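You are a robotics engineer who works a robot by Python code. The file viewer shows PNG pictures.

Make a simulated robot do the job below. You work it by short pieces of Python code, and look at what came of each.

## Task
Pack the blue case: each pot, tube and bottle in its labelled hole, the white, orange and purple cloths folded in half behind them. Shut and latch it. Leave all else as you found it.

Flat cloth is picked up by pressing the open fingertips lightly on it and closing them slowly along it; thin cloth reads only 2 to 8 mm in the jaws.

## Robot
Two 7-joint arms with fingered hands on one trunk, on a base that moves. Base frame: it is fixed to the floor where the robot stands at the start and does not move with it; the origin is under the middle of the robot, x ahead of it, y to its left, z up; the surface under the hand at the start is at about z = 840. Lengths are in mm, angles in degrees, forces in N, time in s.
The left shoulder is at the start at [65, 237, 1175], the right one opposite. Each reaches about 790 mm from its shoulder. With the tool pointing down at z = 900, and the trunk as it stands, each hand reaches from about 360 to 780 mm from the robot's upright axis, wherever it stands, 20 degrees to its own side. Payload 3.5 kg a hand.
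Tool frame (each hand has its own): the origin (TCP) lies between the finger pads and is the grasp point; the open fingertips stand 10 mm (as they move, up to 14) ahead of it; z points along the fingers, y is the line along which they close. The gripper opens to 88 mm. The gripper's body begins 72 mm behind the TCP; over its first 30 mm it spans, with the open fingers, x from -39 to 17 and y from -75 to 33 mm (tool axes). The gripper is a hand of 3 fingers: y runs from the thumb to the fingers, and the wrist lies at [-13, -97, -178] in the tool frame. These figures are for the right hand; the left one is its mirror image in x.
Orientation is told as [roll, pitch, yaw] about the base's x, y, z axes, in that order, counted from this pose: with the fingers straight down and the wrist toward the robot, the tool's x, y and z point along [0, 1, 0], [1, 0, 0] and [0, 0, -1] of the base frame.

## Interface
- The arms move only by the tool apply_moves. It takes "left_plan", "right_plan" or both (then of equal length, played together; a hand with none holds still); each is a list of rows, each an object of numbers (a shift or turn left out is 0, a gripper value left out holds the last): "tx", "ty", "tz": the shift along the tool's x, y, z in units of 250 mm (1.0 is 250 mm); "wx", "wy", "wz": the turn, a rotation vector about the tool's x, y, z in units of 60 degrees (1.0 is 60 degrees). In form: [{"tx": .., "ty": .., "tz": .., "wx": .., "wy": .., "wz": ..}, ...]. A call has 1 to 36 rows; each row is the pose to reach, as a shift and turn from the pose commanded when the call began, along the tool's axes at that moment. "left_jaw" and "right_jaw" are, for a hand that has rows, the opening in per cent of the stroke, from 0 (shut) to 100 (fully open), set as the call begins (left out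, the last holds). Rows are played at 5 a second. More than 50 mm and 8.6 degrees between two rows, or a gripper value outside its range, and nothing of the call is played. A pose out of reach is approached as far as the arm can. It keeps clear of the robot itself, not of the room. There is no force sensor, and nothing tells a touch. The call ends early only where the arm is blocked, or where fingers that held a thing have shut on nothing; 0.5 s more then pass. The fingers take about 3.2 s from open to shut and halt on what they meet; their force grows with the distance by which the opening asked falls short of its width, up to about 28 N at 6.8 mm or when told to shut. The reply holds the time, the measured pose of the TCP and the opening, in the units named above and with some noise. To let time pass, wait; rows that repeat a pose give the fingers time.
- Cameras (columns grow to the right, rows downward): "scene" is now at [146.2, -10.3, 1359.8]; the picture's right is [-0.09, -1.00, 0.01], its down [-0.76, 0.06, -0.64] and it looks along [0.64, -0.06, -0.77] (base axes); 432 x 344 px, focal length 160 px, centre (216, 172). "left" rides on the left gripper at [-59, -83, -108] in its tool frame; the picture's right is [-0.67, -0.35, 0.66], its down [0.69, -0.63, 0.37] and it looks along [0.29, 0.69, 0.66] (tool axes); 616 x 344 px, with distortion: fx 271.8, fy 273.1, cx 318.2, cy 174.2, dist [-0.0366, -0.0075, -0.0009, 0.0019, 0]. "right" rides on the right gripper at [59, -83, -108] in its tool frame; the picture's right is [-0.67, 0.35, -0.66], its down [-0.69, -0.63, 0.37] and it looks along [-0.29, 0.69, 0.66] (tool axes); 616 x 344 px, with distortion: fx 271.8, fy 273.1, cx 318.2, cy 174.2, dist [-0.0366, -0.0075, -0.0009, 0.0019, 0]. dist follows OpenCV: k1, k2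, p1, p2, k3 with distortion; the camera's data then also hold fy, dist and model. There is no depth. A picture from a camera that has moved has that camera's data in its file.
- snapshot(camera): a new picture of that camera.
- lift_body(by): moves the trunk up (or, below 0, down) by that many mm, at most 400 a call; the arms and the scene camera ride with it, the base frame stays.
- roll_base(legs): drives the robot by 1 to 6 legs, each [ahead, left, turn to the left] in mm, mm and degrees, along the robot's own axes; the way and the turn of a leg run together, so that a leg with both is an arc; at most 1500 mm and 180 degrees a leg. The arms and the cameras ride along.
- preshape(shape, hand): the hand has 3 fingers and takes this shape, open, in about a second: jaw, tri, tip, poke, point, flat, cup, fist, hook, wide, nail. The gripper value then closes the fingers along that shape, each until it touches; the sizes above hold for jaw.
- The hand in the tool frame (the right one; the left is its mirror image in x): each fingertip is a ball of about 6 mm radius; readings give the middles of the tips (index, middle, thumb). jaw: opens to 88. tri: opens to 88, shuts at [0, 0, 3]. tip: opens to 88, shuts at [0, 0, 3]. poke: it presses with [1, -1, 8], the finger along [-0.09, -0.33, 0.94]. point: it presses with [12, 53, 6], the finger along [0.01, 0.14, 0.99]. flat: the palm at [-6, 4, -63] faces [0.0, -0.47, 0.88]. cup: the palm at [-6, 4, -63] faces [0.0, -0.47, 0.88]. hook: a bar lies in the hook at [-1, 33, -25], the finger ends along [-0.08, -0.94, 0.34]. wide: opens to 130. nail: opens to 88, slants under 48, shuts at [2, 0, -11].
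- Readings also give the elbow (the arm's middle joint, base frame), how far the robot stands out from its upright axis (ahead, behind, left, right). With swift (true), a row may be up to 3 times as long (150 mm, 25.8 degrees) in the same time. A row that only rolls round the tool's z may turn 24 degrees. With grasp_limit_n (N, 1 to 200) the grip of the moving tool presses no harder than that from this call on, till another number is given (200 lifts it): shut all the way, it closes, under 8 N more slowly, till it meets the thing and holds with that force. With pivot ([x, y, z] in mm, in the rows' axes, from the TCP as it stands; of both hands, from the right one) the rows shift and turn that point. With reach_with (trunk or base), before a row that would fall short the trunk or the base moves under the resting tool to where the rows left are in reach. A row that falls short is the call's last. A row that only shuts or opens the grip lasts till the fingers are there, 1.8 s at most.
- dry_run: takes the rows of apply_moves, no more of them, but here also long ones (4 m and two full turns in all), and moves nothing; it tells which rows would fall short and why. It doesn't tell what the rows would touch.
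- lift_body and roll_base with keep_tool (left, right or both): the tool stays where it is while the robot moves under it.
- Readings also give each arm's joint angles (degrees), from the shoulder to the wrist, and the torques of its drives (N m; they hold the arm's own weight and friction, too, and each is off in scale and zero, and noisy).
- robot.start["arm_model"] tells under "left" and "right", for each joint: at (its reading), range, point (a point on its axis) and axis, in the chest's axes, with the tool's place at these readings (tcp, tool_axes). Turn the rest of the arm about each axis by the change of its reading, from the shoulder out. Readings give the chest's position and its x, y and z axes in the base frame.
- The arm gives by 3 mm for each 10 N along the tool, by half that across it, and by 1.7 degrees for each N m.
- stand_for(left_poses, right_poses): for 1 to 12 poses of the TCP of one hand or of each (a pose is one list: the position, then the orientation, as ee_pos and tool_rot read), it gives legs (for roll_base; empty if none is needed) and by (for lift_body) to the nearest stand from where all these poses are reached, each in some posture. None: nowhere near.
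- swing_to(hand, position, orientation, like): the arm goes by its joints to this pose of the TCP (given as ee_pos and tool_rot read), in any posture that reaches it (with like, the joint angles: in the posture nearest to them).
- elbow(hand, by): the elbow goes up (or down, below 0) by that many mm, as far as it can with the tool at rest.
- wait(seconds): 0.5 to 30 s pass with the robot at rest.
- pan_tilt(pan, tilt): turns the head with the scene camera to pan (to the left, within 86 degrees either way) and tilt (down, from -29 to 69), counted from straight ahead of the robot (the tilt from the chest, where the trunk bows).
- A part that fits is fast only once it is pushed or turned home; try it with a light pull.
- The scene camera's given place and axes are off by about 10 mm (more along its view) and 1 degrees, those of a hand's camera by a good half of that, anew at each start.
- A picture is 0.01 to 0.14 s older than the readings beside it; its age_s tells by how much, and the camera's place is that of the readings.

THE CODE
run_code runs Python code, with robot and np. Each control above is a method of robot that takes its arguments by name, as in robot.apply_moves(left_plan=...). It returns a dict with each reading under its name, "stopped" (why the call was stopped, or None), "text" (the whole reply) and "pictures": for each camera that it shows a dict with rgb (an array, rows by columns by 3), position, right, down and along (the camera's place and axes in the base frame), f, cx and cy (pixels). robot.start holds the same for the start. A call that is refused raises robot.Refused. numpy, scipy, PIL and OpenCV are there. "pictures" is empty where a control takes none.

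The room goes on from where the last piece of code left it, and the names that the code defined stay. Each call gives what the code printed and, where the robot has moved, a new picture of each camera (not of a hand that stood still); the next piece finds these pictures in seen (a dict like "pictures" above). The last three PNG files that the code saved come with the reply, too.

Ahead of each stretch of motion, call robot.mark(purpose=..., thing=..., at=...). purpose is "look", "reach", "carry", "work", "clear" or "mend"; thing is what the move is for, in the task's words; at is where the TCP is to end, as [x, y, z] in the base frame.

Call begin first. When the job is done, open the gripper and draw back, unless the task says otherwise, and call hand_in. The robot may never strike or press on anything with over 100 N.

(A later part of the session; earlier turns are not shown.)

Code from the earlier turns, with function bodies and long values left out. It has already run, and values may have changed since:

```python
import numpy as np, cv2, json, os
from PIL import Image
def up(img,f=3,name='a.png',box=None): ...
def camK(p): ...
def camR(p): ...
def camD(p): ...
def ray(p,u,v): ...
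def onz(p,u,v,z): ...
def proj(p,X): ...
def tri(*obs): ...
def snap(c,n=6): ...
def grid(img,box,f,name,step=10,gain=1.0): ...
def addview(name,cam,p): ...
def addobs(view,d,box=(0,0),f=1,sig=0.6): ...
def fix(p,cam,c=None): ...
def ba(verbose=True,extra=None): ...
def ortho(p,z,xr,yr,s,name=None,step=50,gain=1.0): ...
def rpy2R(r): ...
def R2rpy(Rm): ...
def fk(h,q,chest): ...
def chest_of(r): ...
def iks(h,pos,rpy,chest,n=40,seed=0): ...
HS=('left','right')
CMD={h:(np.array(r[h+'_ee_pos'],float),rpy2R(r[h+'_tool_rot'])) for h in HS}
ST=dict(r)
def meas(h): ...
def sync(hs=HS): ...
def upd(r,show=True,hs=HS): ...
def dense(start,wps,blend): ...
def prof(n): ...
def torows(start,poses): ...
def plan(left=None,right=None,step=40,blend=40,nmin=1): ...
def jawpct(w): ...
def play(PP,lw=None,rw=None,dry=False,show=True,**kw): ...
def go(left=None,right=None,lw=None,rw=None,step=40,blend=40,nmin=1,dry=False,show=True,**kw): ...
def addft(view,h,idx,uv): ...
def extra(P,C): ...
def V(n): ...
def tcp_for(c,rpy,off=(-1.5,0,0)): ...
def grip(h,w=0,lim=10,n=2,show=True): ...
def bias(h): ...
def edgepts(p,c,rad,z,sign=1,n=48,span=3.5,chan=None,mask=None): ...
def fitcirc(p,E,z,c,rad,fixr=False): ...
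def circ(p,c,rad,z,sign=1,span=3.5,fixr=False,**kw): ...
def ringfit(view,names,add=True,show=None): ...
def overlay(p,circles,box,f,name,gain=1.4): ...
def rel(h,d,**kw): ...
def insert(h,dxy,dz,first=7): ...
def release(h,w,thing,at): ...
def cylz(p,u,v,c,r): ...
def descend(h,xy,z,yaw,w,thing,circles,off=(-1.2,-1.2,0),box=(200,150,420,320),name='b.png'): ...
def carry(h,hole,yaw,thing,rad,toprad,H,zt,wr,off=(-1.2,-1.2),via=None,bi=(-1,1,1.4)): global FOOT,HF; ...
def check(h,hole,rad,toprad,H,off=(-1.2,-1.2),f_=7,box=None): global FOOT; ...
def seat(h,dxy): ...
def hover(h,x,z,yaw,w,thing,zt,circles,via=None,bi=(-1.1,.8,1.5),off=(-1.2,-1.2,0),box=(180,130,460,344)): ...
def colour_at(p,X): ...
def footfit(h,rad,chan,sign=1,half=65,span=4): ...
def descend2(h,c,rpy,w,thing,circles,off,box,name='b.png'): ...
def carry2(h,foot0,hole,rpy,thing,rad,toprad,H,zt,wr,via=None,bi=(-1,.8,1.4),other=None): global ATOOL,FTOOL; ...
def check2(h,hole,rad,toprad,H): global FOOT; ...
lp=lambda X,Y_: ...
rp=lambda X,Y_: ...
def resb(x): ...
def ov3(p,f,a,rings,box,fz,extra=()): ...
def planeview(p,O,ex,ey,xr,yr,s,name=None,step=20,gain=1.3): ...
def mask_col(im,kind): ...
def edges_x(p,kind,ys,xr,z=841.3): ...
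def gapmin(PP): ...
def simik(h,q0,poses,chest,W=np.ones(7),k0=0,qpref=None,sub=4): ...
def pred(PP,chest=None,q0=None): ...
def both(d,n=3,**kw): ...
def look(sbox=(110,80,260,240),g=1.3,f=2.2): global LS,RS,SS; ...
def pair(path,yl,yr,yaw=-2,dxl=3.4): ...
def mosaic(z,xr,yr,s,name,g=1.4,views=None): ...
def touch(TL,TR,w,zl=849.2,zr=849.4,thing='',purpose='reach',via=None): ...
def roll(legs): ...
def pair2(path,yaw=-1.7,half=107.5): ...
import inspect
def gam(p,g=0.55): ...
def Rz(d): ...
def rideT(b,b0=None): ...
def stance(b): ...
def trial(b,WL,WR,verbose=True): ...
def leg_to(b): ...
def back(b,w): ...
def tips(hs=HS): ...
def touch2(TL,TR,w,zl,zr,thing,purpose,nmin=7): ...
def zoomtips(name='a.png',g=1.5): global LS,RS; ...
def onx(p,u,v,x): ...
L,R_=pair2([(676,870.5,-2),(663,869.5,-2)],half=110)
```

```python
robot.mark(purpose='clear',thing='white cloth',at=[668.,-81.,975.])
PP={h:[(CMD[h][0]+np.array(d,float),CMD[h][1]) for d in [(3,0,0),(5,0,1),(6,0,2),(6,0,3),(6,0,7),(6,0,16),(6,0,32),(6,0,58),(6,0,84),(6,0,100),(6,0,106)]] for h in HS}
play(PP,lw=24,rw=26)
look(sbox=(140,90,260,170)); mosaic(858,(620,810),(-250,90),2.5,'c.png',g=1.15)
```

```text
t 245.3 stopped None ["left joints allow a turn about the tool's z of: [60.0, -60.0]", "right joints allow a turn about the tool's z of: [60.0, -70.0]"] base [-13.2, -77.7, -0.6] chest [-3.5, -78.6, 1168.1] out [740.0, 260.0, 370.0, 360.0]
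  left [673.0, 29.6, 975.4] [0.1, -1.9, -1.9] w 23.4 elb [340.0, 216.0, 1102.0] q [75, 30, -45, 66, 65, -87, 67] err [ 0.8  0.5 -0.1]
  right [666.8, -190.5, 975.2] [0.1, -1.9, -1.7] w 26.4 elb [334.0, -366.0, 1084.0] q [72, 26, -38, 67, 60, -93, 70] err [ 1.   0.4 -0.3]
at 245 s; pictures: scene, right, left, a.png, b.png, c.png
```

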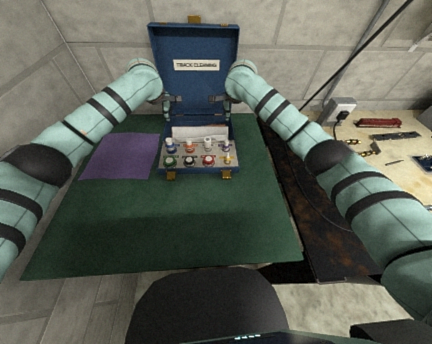

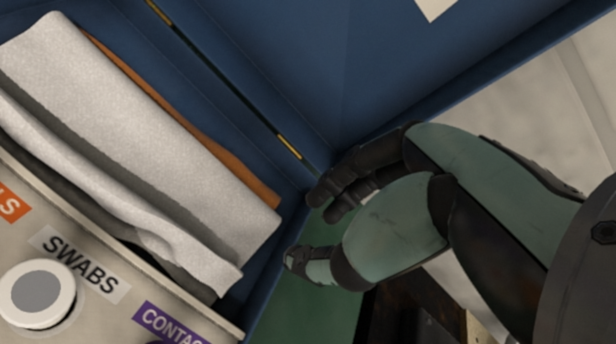

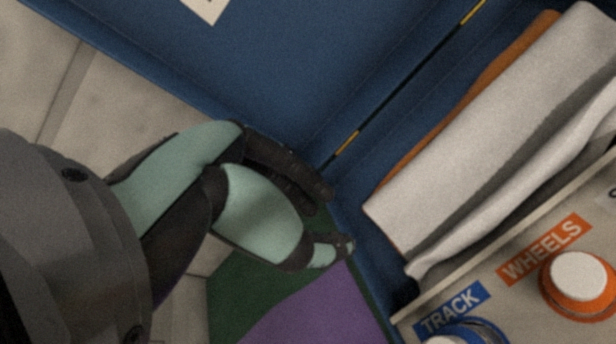

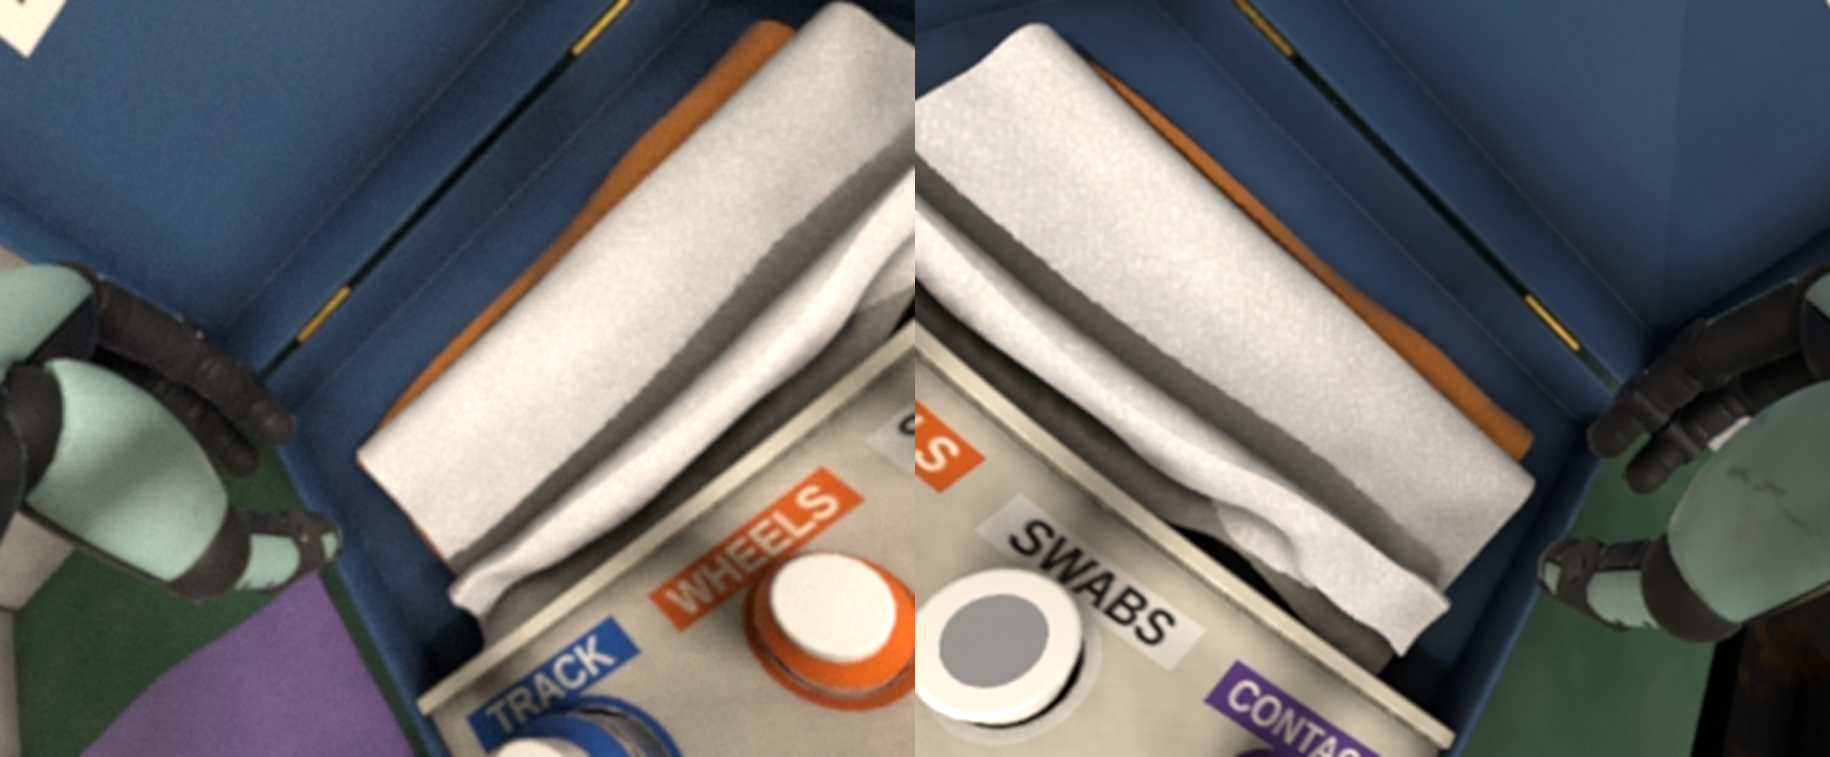

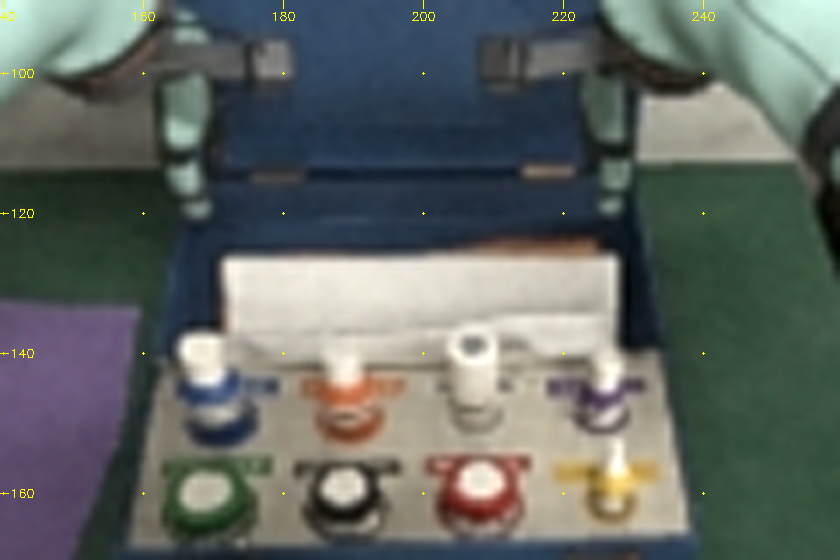

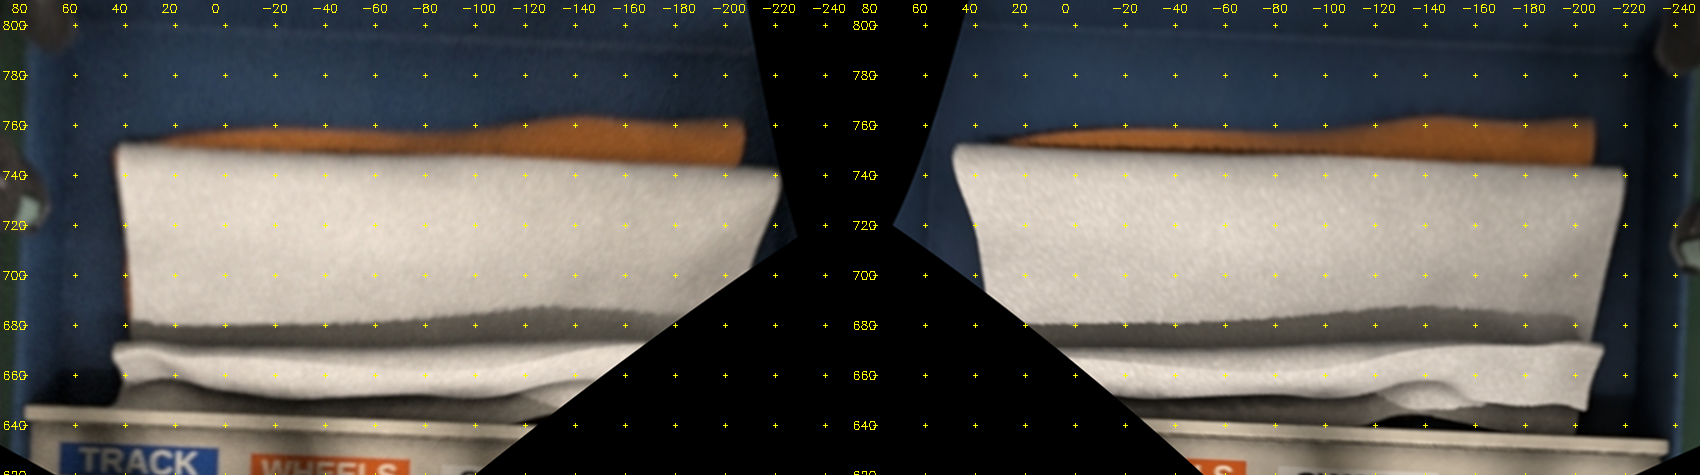

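```python
print('purple right edge')
for b in [(-30,-150,45),(-20,-100,35),(-20,-60,35),(-20,-40,30),(-20,-20,25),(-20,0,30),(-20,0,20)]:
    trial(b,[[498,148,980,0,-3,80],[498,148,850,0,-3,80]],[[720,132,980,0,-.5,80],[720,132,850,0,-.5,80]])
print('purple near edge')
for b in [(-60,-120,25),(-30,-140,25),(-40,-120,28),(-20,-150,20),(-20,-150,28)]:
    trial(b,[[527,347,980,0,-3,4],[527,347,850,0,-3,4]],[[513,131,980,0,-.5,-2],[513,131,850,0,-.5,-2]])
ortho(SS,841.3,(450,790),(60,420),2.5,'a.png',20,1.5)
```

```text
purple right edge
(-30, -150, 45) n 13 gap 49.0  | l ymax 306 zmin 1040 err 1124 end [-371, 236, 1100] q [170, 147, -147, 2, -164, -95, -172] mar 0(j1) | r ymax -82 zmin 1084 err 652 end [394, -482, 1225] q [-2, 107, -67, 110, -144, -65, -67] mar 0(j1)
(-20, -100, 35) n 11 gap 33.0  | l ymax 341 zmin 1093 err 4 end [188, 105, 1093] q [86, -19, -59, 19, 55, -104, 136] mar 1(j2) | r ymax -7 zmin 1079 err 1034 end [399, -340, 1322] q [-66, 147, -147, 2, -164, 164, -172] mar 0(j1)
(-20, -60, 35) n 12 gap 35.0  | l ymax 382 zmin 1094 err 104 end [194, 112, 1140] q [99, -23, -61, 2, 55, -83, 123] mar 0(j2) | r ymax -70 zmin 1023 err 85 end [429, -176, 1023] q [54, 34, -23, 56, 87, -79, -15] mar 0(j4)
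(-20, -40, 30) n 12 gap 28.0  | l ymax 390 zmin 1088 err 0 end [202, 140, 1089] q [85, -20, -58, 20, 58, -112, 145] mar 2(j2) | r ymax -42 zmin 1031 err 162 end [410, -42, 1179] q [91, 17, -11, 2, 88, -64, -66] mar 0(j4)
(-20, -20, 25) n 13 gap 24.0  | l ymax 396 zmin 1066 err 1 end [218, 184, 1066] q [79, -13, -56, 36, 63, -127, 157] mar 0(j7) | r ymax 9 zmin 1079 err 1228 end [-171, -156, 1079] q [-66, -23, -147, 2, -164, 164, -172] mar 0(j1)
(-20, 0, 30) n 12 gap 29.0  | l ymax 430 zmin 1090 err 106 end [207, 154, 1134] q [97, -23, -61, 2, 58, -93, 133] mar 0(j2) | r ymax -14 zmin 1084 err 153 end [428, -46, 1127] q [80, 24, -17, 2, 94, -72, -55] mar 0(j4)
(-20, 0, 20) n 13 gap 19.0  | l ymax 398 zmin 1074 err 26 end [251, 222, 1094] q [86, -3, -80, 45, 93, -126, 171] mar 0(j6) | r ymax -54 zmin 951 err 225 end [403, -83, 1141] q [85, 16, -9, 2, 84, -77, -54] mar 0(j4)
purple near edge
(-60, -120, 25) n 9 gap 42.0  | l ymax 308 zmin 1082 err 0 end [152, 261, 1082] q [74, 20, -39, 22, 76, -50, -2] mar 20(j4) | r ymax -148 zmin 1040 err 0 end [322, -150, 1040] q [70, 7, -50, 54, 46, -101, 111] mar 30(j2)
(-30, -140, 25) n 9 gap 42.0  | l ymax 311 zmin 1058 err 0 end [141, 285, 1058] q [66, 29, -39, 41, 74, -55, 7] mar 39(j4) | r ymax -152 zmin 1039 err 0 end [340, -155, 1039] q [70, 4, -51, 54, 47, -105, 116] mar 26(j2)
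(-40, -120, 28) n 9 gap 42.0  | l ymax 314 zmin 1072 err 0 end [145, 274, 1072] q [72, 21, -41, 30, 74, -52, 3] mar 28(j4) | r ymax -149 zmin 1022 err 0 end [351, -158, 1022] q [65, 11, -49, 65, 49, -110, 118] mar 32(j6)
(-20, -150, 20) n 10 gap 42.0  | l ymax 327 zmin 1045 err 0 end [135, 306, 1045] q [58, 40, -37, 55, 74, -57, 14] mar 53(j4) | r ymax -147 zmin 1061 err 0 end [319, -147, 1061] q [76, -6, -53, 41, 45, -96, 111] mar 16(j2)
(-20, -150, 28) n 9 gap 42.0  | l ymax 297 zmin 1065 err 0 end [147, 266, 1065] q [69, 25, -39, 35, 76, -54, 1] mar 32(j4) | r ymax -153 zmin 1031 err 0 end [357, -159, 1031] q [68, 6, -50, 59, 48, -109, 119] mar 28(j2)
at 245 s; pictures: a.png
```

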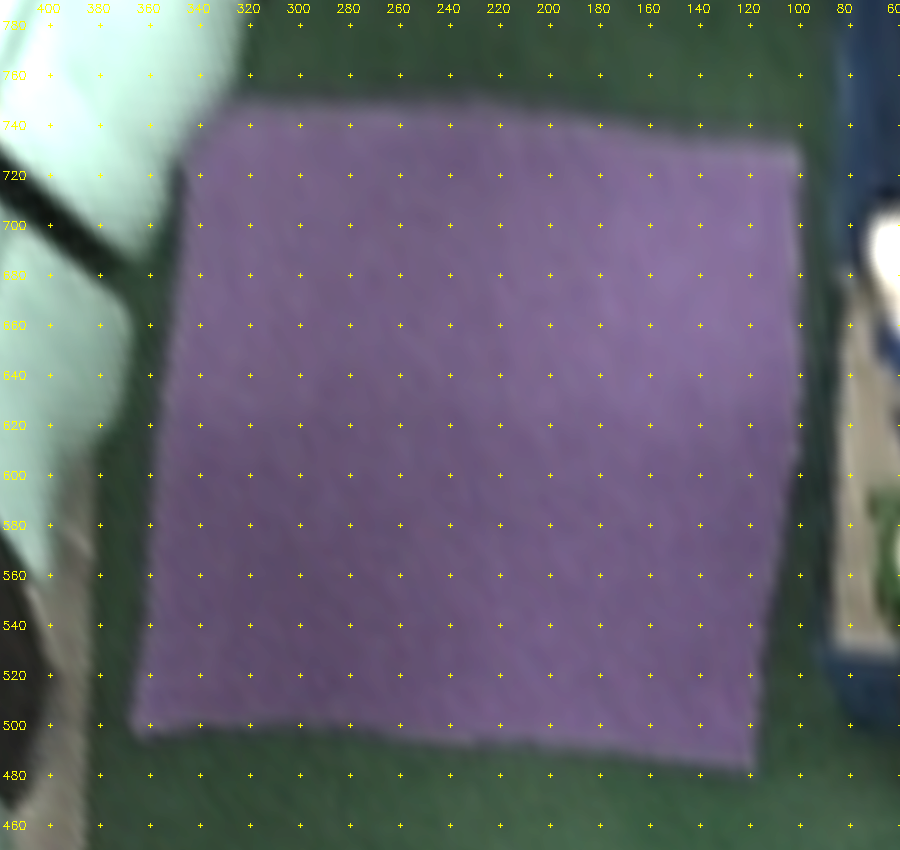

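```python
b=(-38,-140,25)
trial(b,[[527,338,975,7,-3.8,2],[527,351,850,7,-3.8,2]],[[513,131,975,0,-.5,-2],[513,131,850,0,-.5,-2]])
WL=back(b,[524,335,965,7,-3.8,2]); WR=back(b,[510,131,975,0,-.5,-2]); print(np.round(WL),np.round(WR),leg_to(b))
PP=plan([WL],[WR],step=40); pred(PP); print(gapmin(PP)); play(PP,dry=True)
```

```text
(-38, -140, 25) n 9 gap 30.0  | l ymax 306 zmin 1061 err 0 end [137, 281, 1061] q [67, 29, -43, 41, 68, -52, 8] mar 39(j4) | r ymax -153 zmin 1042 err 0 end [333, -153, 1042] q [71, 4, -51, 52, 46, -103, 114] mar 26(j2)
[699. 108. 965.   7.  -4. -24.] [598. -70. 975.  -0.  -0. -28.] [-37.71841200755179, -56.11778437467575, 25.6]
 pred left elbow ymax 256 ymin 223 zmin 1100 end [ 331.  256. 1102.] [ 72.  37. -42.  58.  73. -70.  24.] maxerr 0.0
 pred right elbow ymax -252 ymin -357 zmin 1077 end [ 332. -252. 1079.] [  77.    5.  -39.   63.   58. -127.  119.] maxerr 0.0
[49. 40. 31. 26. 24. 24.]
['every row is in reach']
at 245 s; pictures: scene
```

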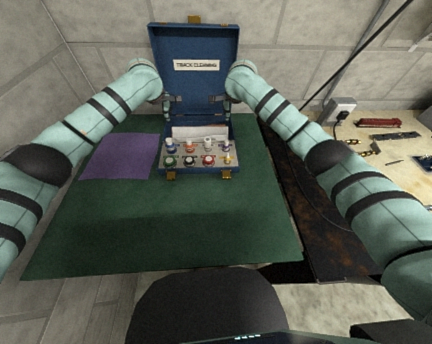

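```python
robot.mark(purpose='reach',thing='purple cloth',at=[517.,233.,970.])
play(PP,lw=36,rw=36)
Rr,t=rideT(b); e=Rr@np.array(ST['left_elbow'])+t; print('elbow after drive',e.round())
if e[1]<=318:
    r=roll([leg_to(b)]); tips()
    look(sbox=(100,70,280,220)); mosaic(841.3,(460,620),(90,410),2.6,'c.png',g=1.5)
```

```text
t 247.6 stopped None ["left joints allow a turn about the tool's z of: [30.0, -50.0]", "right joints allow a turn about the tool's z of: [30.0, -120.0]"] base [-13.2, -77.7, -0.6] chest [-3.7, -77.6, 1168.4] out [770.0, 260.0, 410.0, 310.0]
  left [700.0, 107.4, 964.6] [6.9, -3.8, -23.4] w 34.8 elb [330.0, 253.0, 1102.0] q [72, 36, -41, 58, 73, -70, 24] err [ 1.1 -0.4 -0.4]
  right [599.5, -69.8, 974.8] [-0.1, -0.3, -27.4] w 35.6 elb [330.0, -254.0, 1079.0] q [77, 5, -39, 63, 58, -127, 118] err [ 1.4  0.3 -0.2]
elbow after drive [ 129.  307. 1102.]
t 249.5 stopped None [] base [-40.1, -140.8, 25.2] chest [-29.3, -135.1, 1168.4] out [770.0, 260.0, 410.0, 310.0]
  left [525.5, 335.4, 963.7] [6.9, -3.8, 2.2] w 34.8 elb [129.0, 306.0, 1102.0] q [72, 36, -41, 58, 73, -70, 24] err [0. 0. 0.]
  right [511.4, 132.1, 973.9] [-0.2, -0.3, -1.8] w 35.6 elb [347.0, -151.0, 1078.0] q [77, 6, -39, 63, 58, -127, 118] err [0. 0. 0.]
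 tips left [[-4.6, 22.8, 3.4], [9.7, 23.8, 2.5], [0.1, -23.7, 2.1]] [[548.7, 332.1, 961.3], [548.9, 346.2, 964.0], [502.0, 334.8, 960.1]] tq [15.66, 5.48, 5.01, 2.33]
 tips right [[4.6, 24.4, 3.1], [-9.9, 23.9, 2.6], [0.0, -23.8, 2.6]] [[535.9, 135.9, 970.9], [535.0, 121.4, 971.5], [487.6, 132.8, 971.2]] tq [14.75, 2.51, 3.77, 3.33]
at 249 s; pictures: scene, right, left, a.png, b.png, c.png
```

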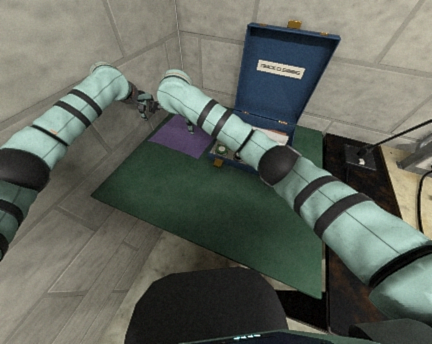

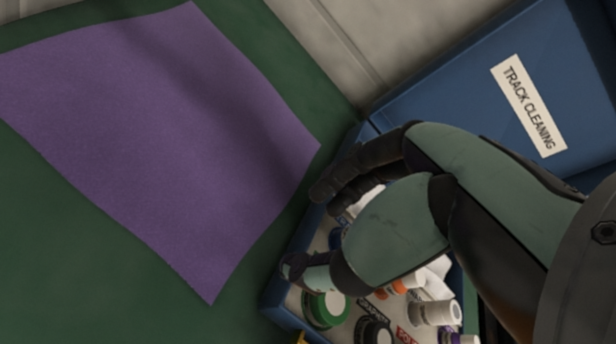

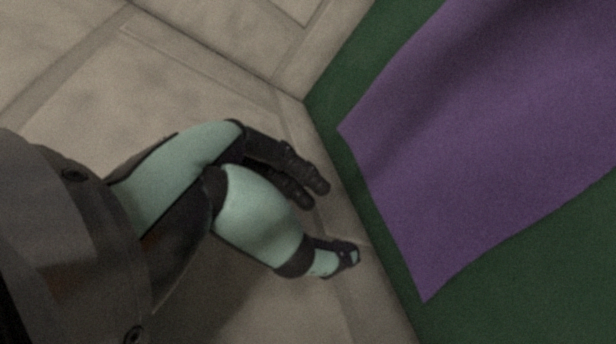

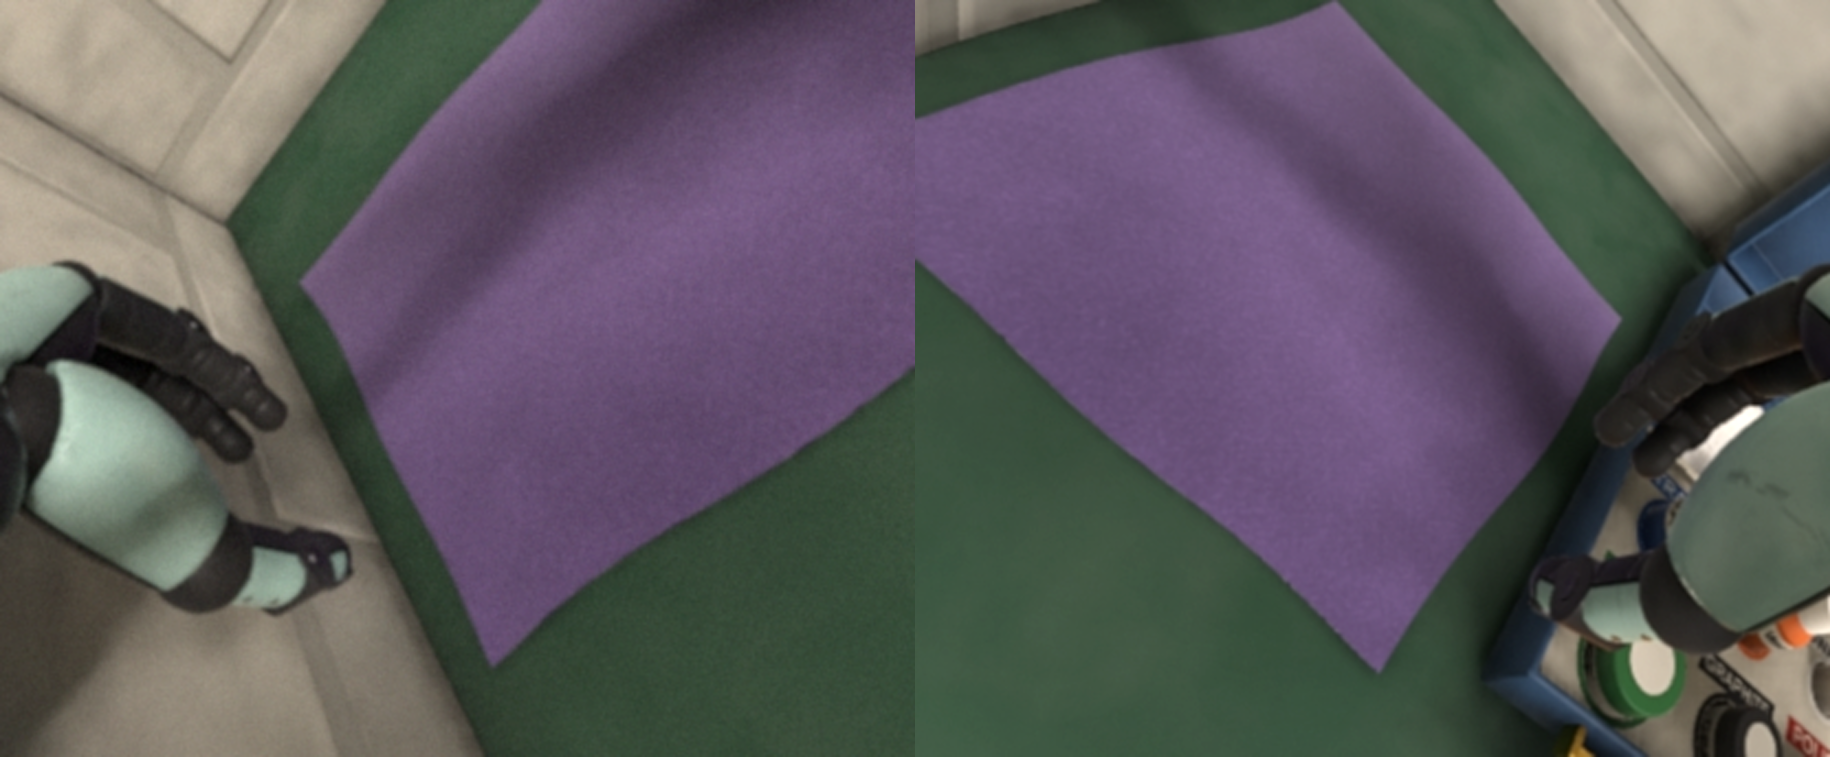

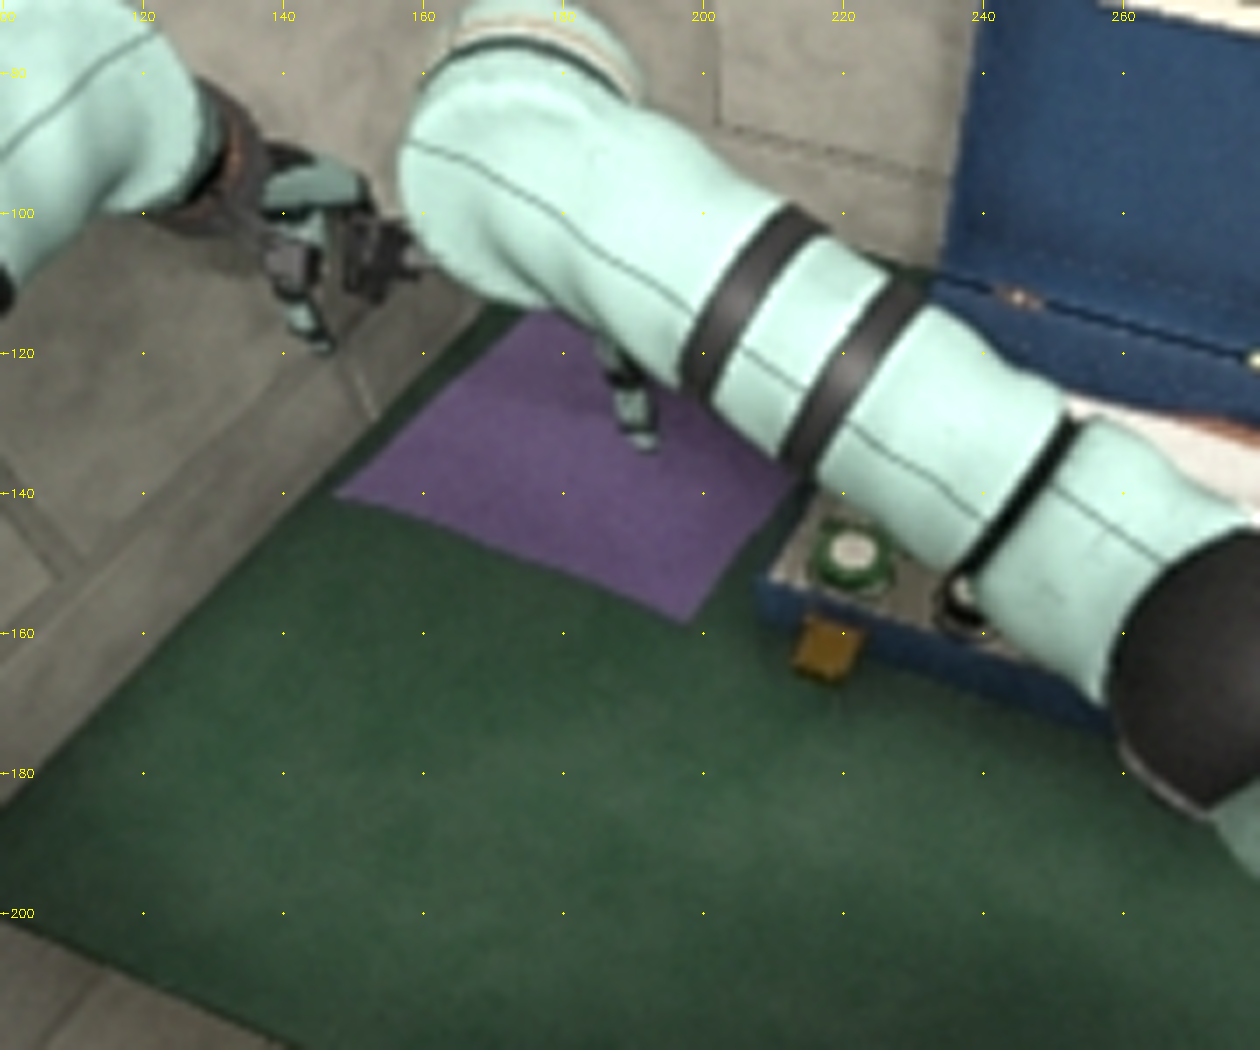

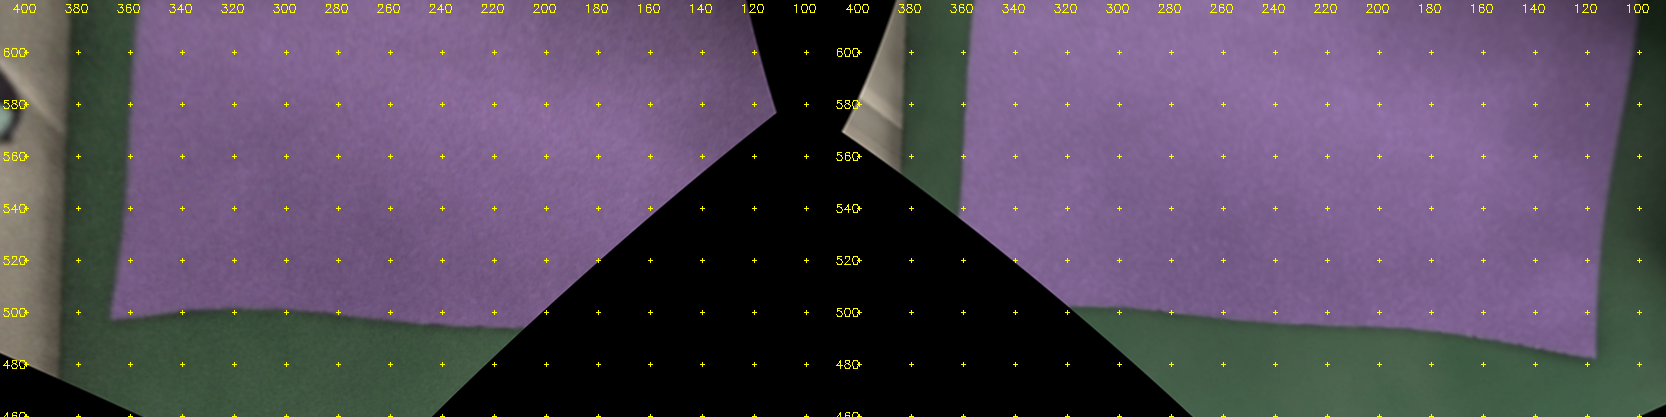

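```python
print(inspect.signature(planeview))
L2=fix(snap('left',8),'left'); R2=fix(snap('right',6),'right'); S2=fix(snap('scene',8),'scene')
def wallview(p,y,xr=(480,900),zr=(800,1050),s=1.4):
    X,Z=np.meshgrid(np.arange(xr[0],xr[1],1/s),np.arange(zr[1],zr[0],-1/s)); P=np.stack([X,y-(X-500)*0.03,Z],-1).reshape(-1,3)
    uv=np.array(proj(p,P)); uv=uv if uv.shape[-1]==2 else uv.T
    im=cv2.remap(np.array(p['rgb'],np.float32),uv[:,0].reshape(X.shape).astype(np.float32),uv[:,1].reshape(X.shape).astype(np.float32),cv2.INTER_CUBIC)
    im=np.clip((im-60)*2.2,0,255).astype(np.uint8).copy()
    for x in range(500,900,50):
        for z in range(820,1050,40): cv2.circle(im,(int((x-xr[0])*s),int((zr[1]-z)*s)),1,(255,255,0),-1)
    return im
Image.fromarray(np.vstack([np.hstack([wallview(p,y) for p in (L2,R2,S2)]) for y in (392,402,412)])).save('c.png')
```

```text
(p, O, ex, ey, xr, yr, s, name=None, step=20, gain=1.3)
at 249 s; pictures: c.png
```

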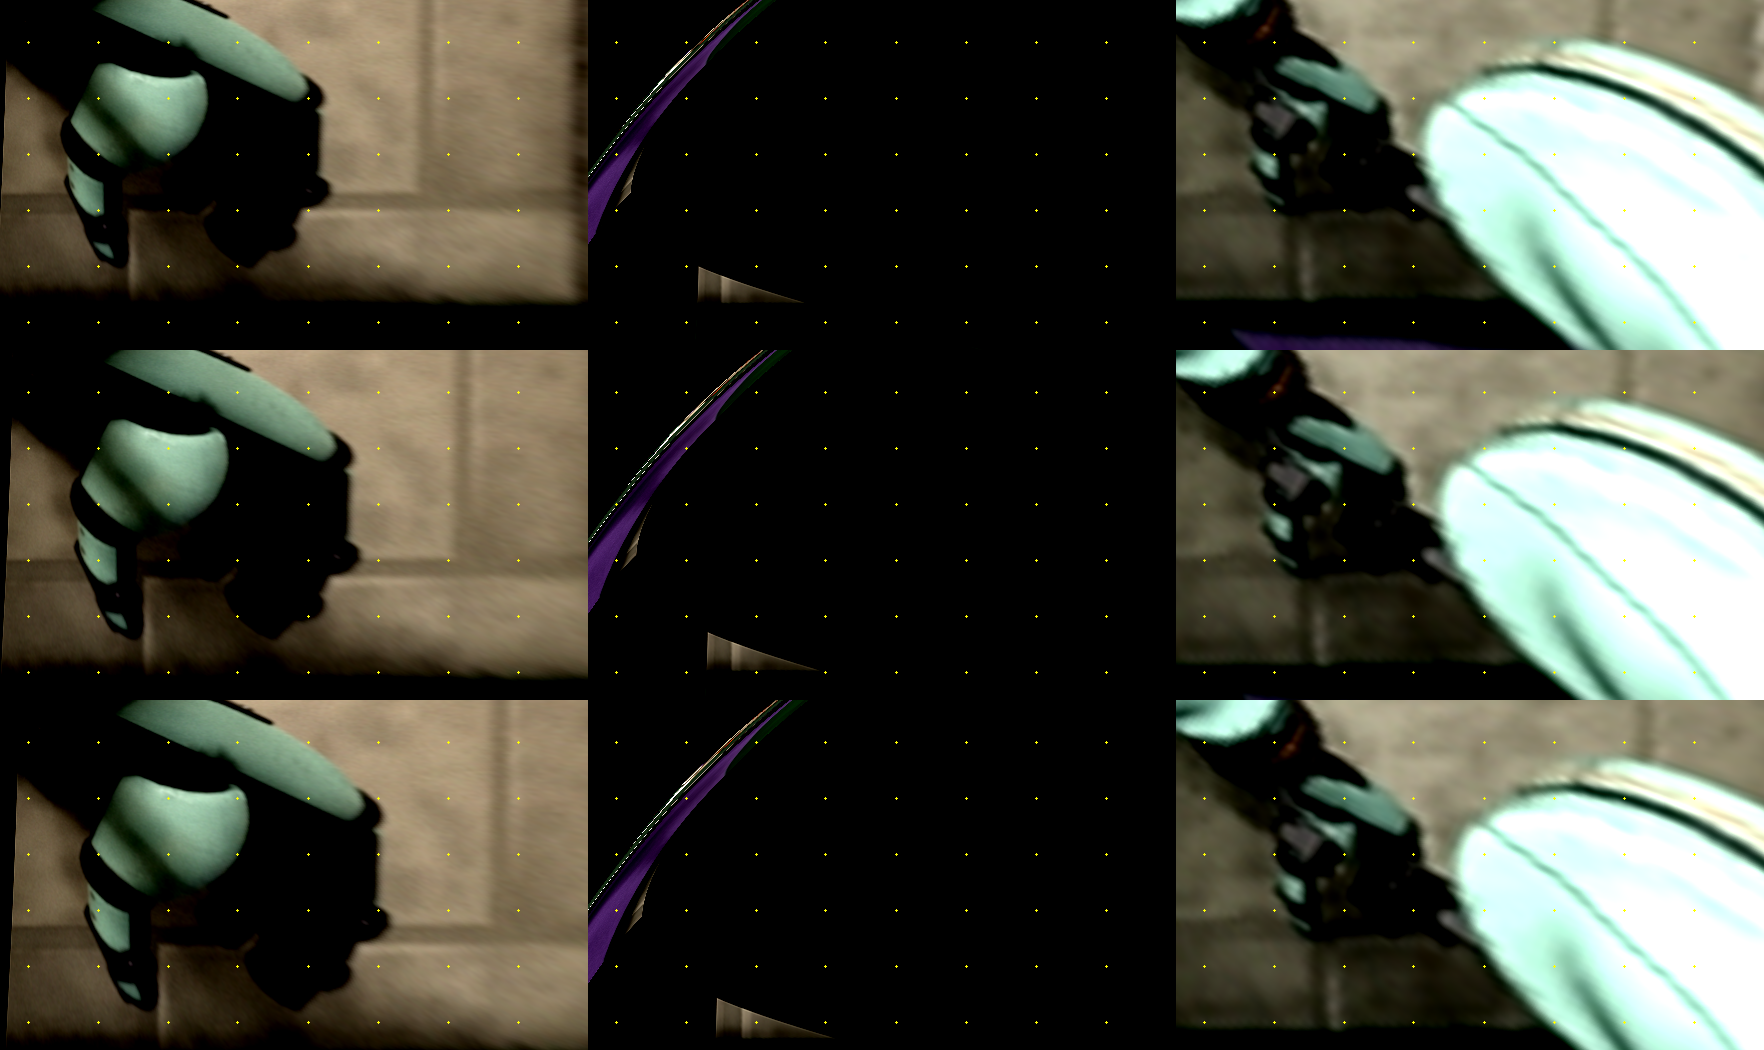

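```python
TL=[528,348.5,9,-3.6,4]; TR=[513.5,131.5,0,-0.5,-2]
PP=plan([[526,343,900,*TL[2:]],[*TL[:2],858.8,*TL[2:]]],[[*TR[:2],900,*TR[2:]],[*TR[:2],858.6,*TR[2:]]],step=28,blend=25)
for h in PP:
    p,Rm=PP[h][-1]; PP[h]+=[(p-[0,0,5],Rm),(p-[0,0,9],Rm)]
pred(PP); print(gapmin(PP)); print('wrist y',[round(float((p+Rm@[13,-97,-178])[1])) for p,Rm in PP['left']])
robot.mark(purpose='reach',thing='purple cloth',at=[521.,240.,850.])
play(PP); tips(); zoomtips(g=1.7)
```

```text
pred left elbow ymax 308 ymin 281 zmin 1060 end [ 137.  281. 1060.] [ 67.  29. -45.  44.  63. -53.  15.] maxerr 0.0
 pred right elbow ymax -148 ymin -154 zmin 1042 end [ 333. -152. 1042.] [  71.    4.  -51.   52.   46. -103.  114.] maxerr 0.0
[23. 23. 24. 26. 28. 29. 29. 29.]
wrist y [322, 322, 321, 323, 325, 326, 326, 326]
t 251.5 stopped None ["left joints allow a turn about the tool's z of: [10.0, -60.0]", "right joints allow a turn about the tool's z of: [20.0, -110.0]"] base [-40.0, -140.8, 25.1] chest [-30.6, -136.6, 1168.5] out [770.0, 260.0, 380.0, 310.0]
  left [527.5, 347.0, 851.4] [9.2, -3.7, 3.9] w 35.2 elb [136.0, 277.0, 1060.0] q [67, 29, -44, 44, 62, -53, 15] err [-0.5 -1.5  1.6]
  right [512.8, 130.6, 851.0] [-0.1, -0.4, -1.8] w 36.0 elb [330.0, -156.0, 1039.0] q [70, 3, -49, 52, 45, -103, 113] err [-0.7 -0.9  1.4]
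 tips left [[-4.6, 22.8, 3.4], [9.7, 23.8, 2.5], [0.1, -23.7, 2.1]] [[550.7, 344.6, 848.8], [550.6, 358.6, 852.0], [504.0, 345.8, 847.8]] tq [15.24, 4.11, 3.8, 1.88]
 tips right [[4.6, 24.4, 3.1], [-9.7, 25.8, 3.8], [0.0, -23.8, 2.6]] [[537.4, 134.4, 848.1], [538.3, 120.1, 847.4], [489.0, 131.3, 848.2]] tq [13.72, 0.23, 3.0, 2.39]
at 251 s; pictures: scene, right, left, a.png
```

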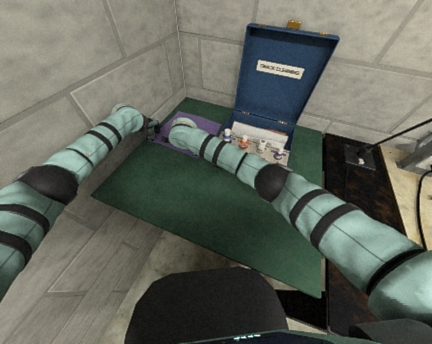

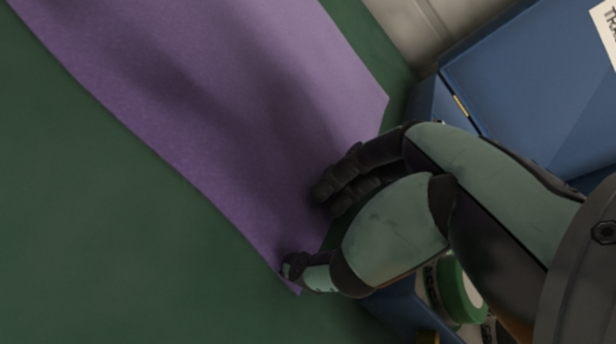

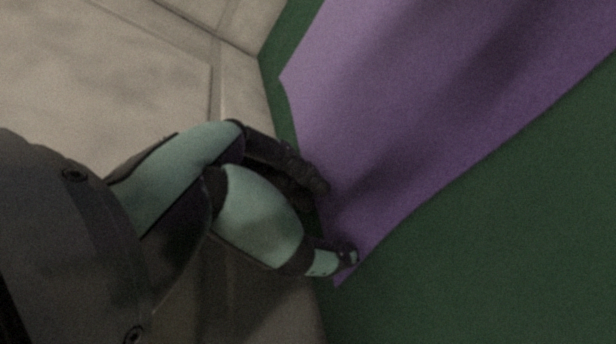

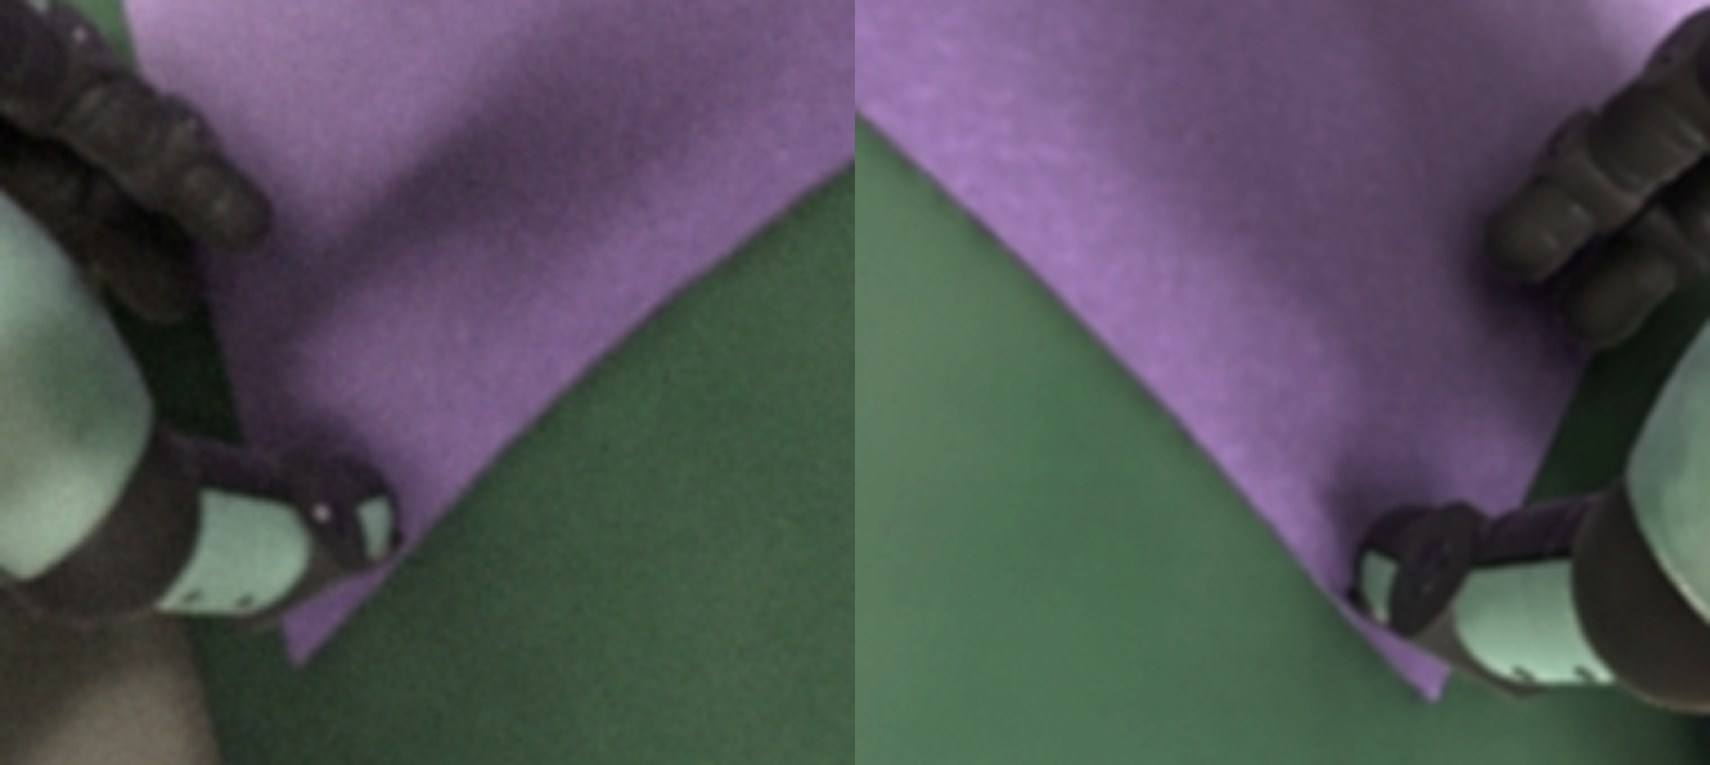

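```python
robot.mark(purpose='work',thing='purple cloth',at=[521.,240.,850.])
play({'left':[(CMD['left'][0]-[0,0,.4],CMD['left'][1])],'right':[(CMD['right'][0]-[0,0,.3],rpy2R([0,-1,-2]))]},lw=15,rw=15,grasp_limit_n=7); tips(); zoomtips(g=1.7)
```

```text
t 252.3 stopped None ["left joints allow a turn about the tool's z of: [10.0, -60.0]", "right joints allow a turn about the tool's z of: [20.0, -110.0]"] base [-40.1, -140.8, 25.1] chest [-31.0, -136.6, 1168.4] out [770.0, 260.0, 380.0, 310.0]
  left [527.1, 347.2, 851.4] [9.2, -3.6, 3.9] w 19.2 elb [136.0, 277.0, 1060.0] q [67, 29, -44, 44, 62, -53, 15] err [-0.9 -1.3  2. ]
  right [512.8, 130.7, 850.3] [0.0, -0.7, -1.8] w 25.0 elb [330.0, -156.0, 1038.0] q [70, 3, -49, 53, 44, -103, 113] err [-0.7 -0.8  1. ]
 tips left [[-5.6, 14.0, 2.5], [8.5, 14.4, 3.2], [0.2, -18.1, 3.3]] [[541.6, 343.0, 848.9], [540.9, 357.1, 850.5], [509.2, 346.7, 847.0]] tq [14.52, 4.24, 3.95, 2.34]
 tips right [[5.8, 15.0, 1.4], [-9.2, 17.6, 1.7], [0.5, -12.8, 1.2]] [[528.0, 136.0, 849.1], [530.1, 121.0, 848.8], [500.0, 131.6, 848.9]] tq [14.31, 1.19, 2.99, 2.87]
at 253 s; pictures: scene, right, left, a.png
```

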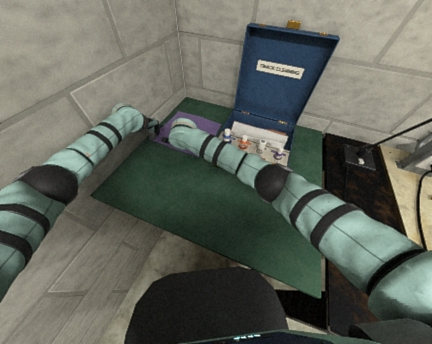

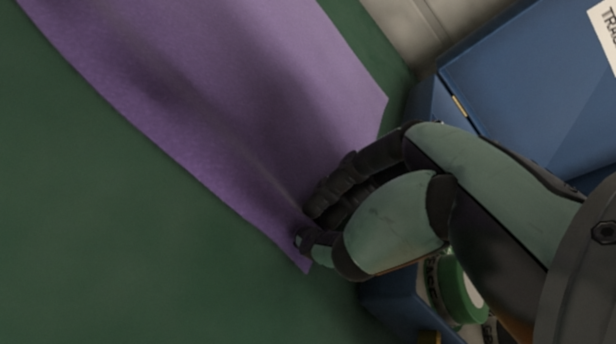

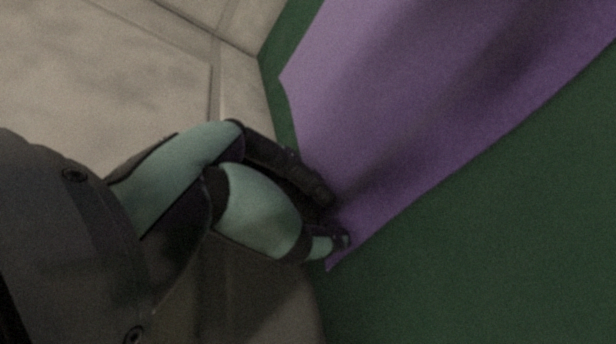

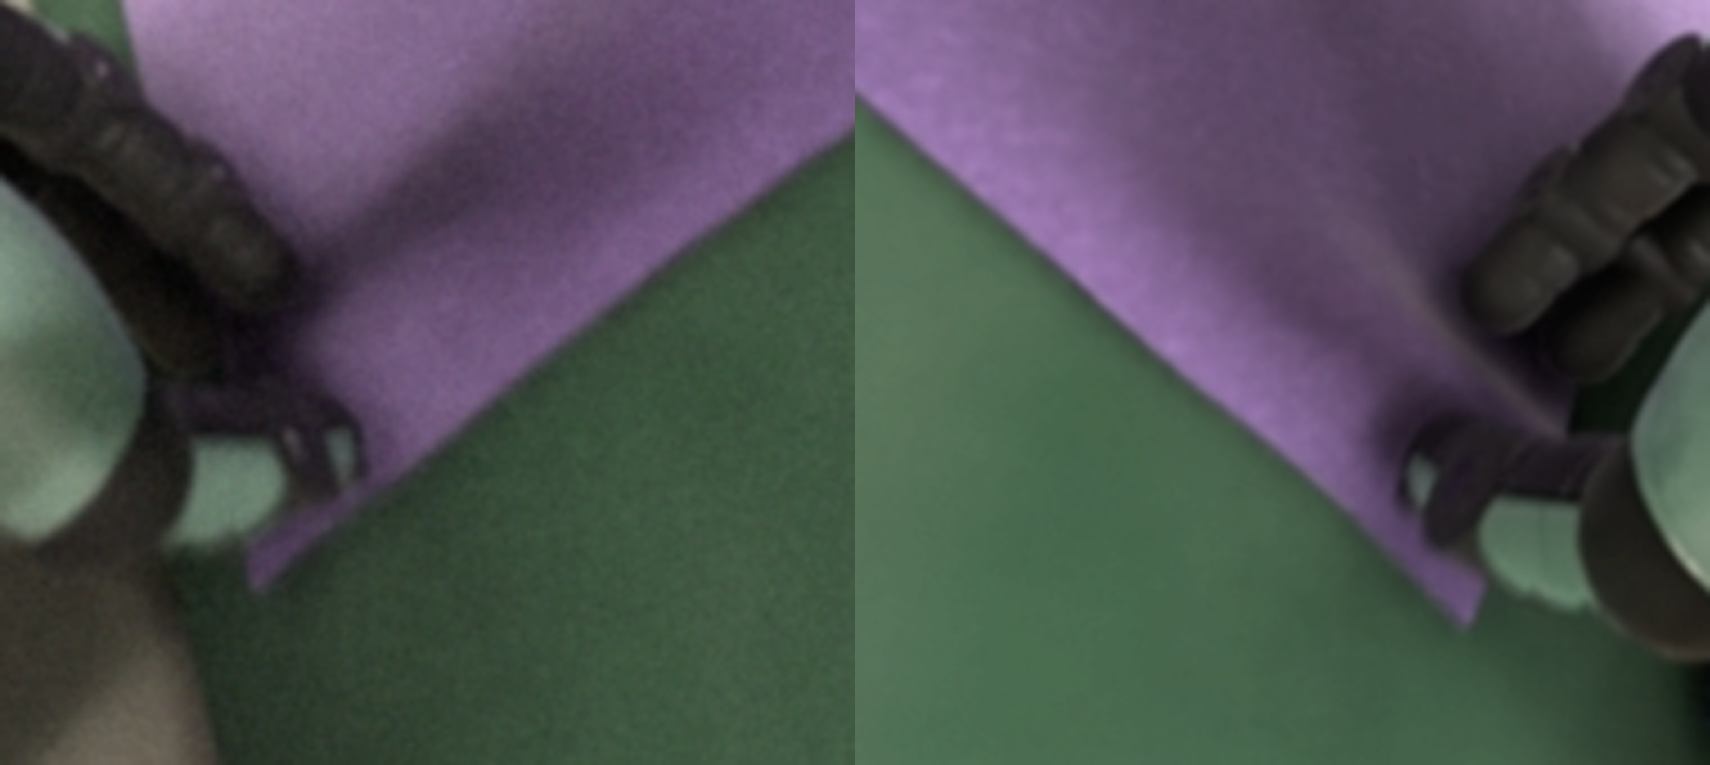

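```python
r=robot.snapshot(camera='left'); print([k for k in r.keys()]); 
if 'left_fingertips' in r: upd(r); tips()
zoomtips(g=2.0)
```

```text
['stopped', 'text', 'taken', 'pictures']
at 253 s; pictures: a.png
```

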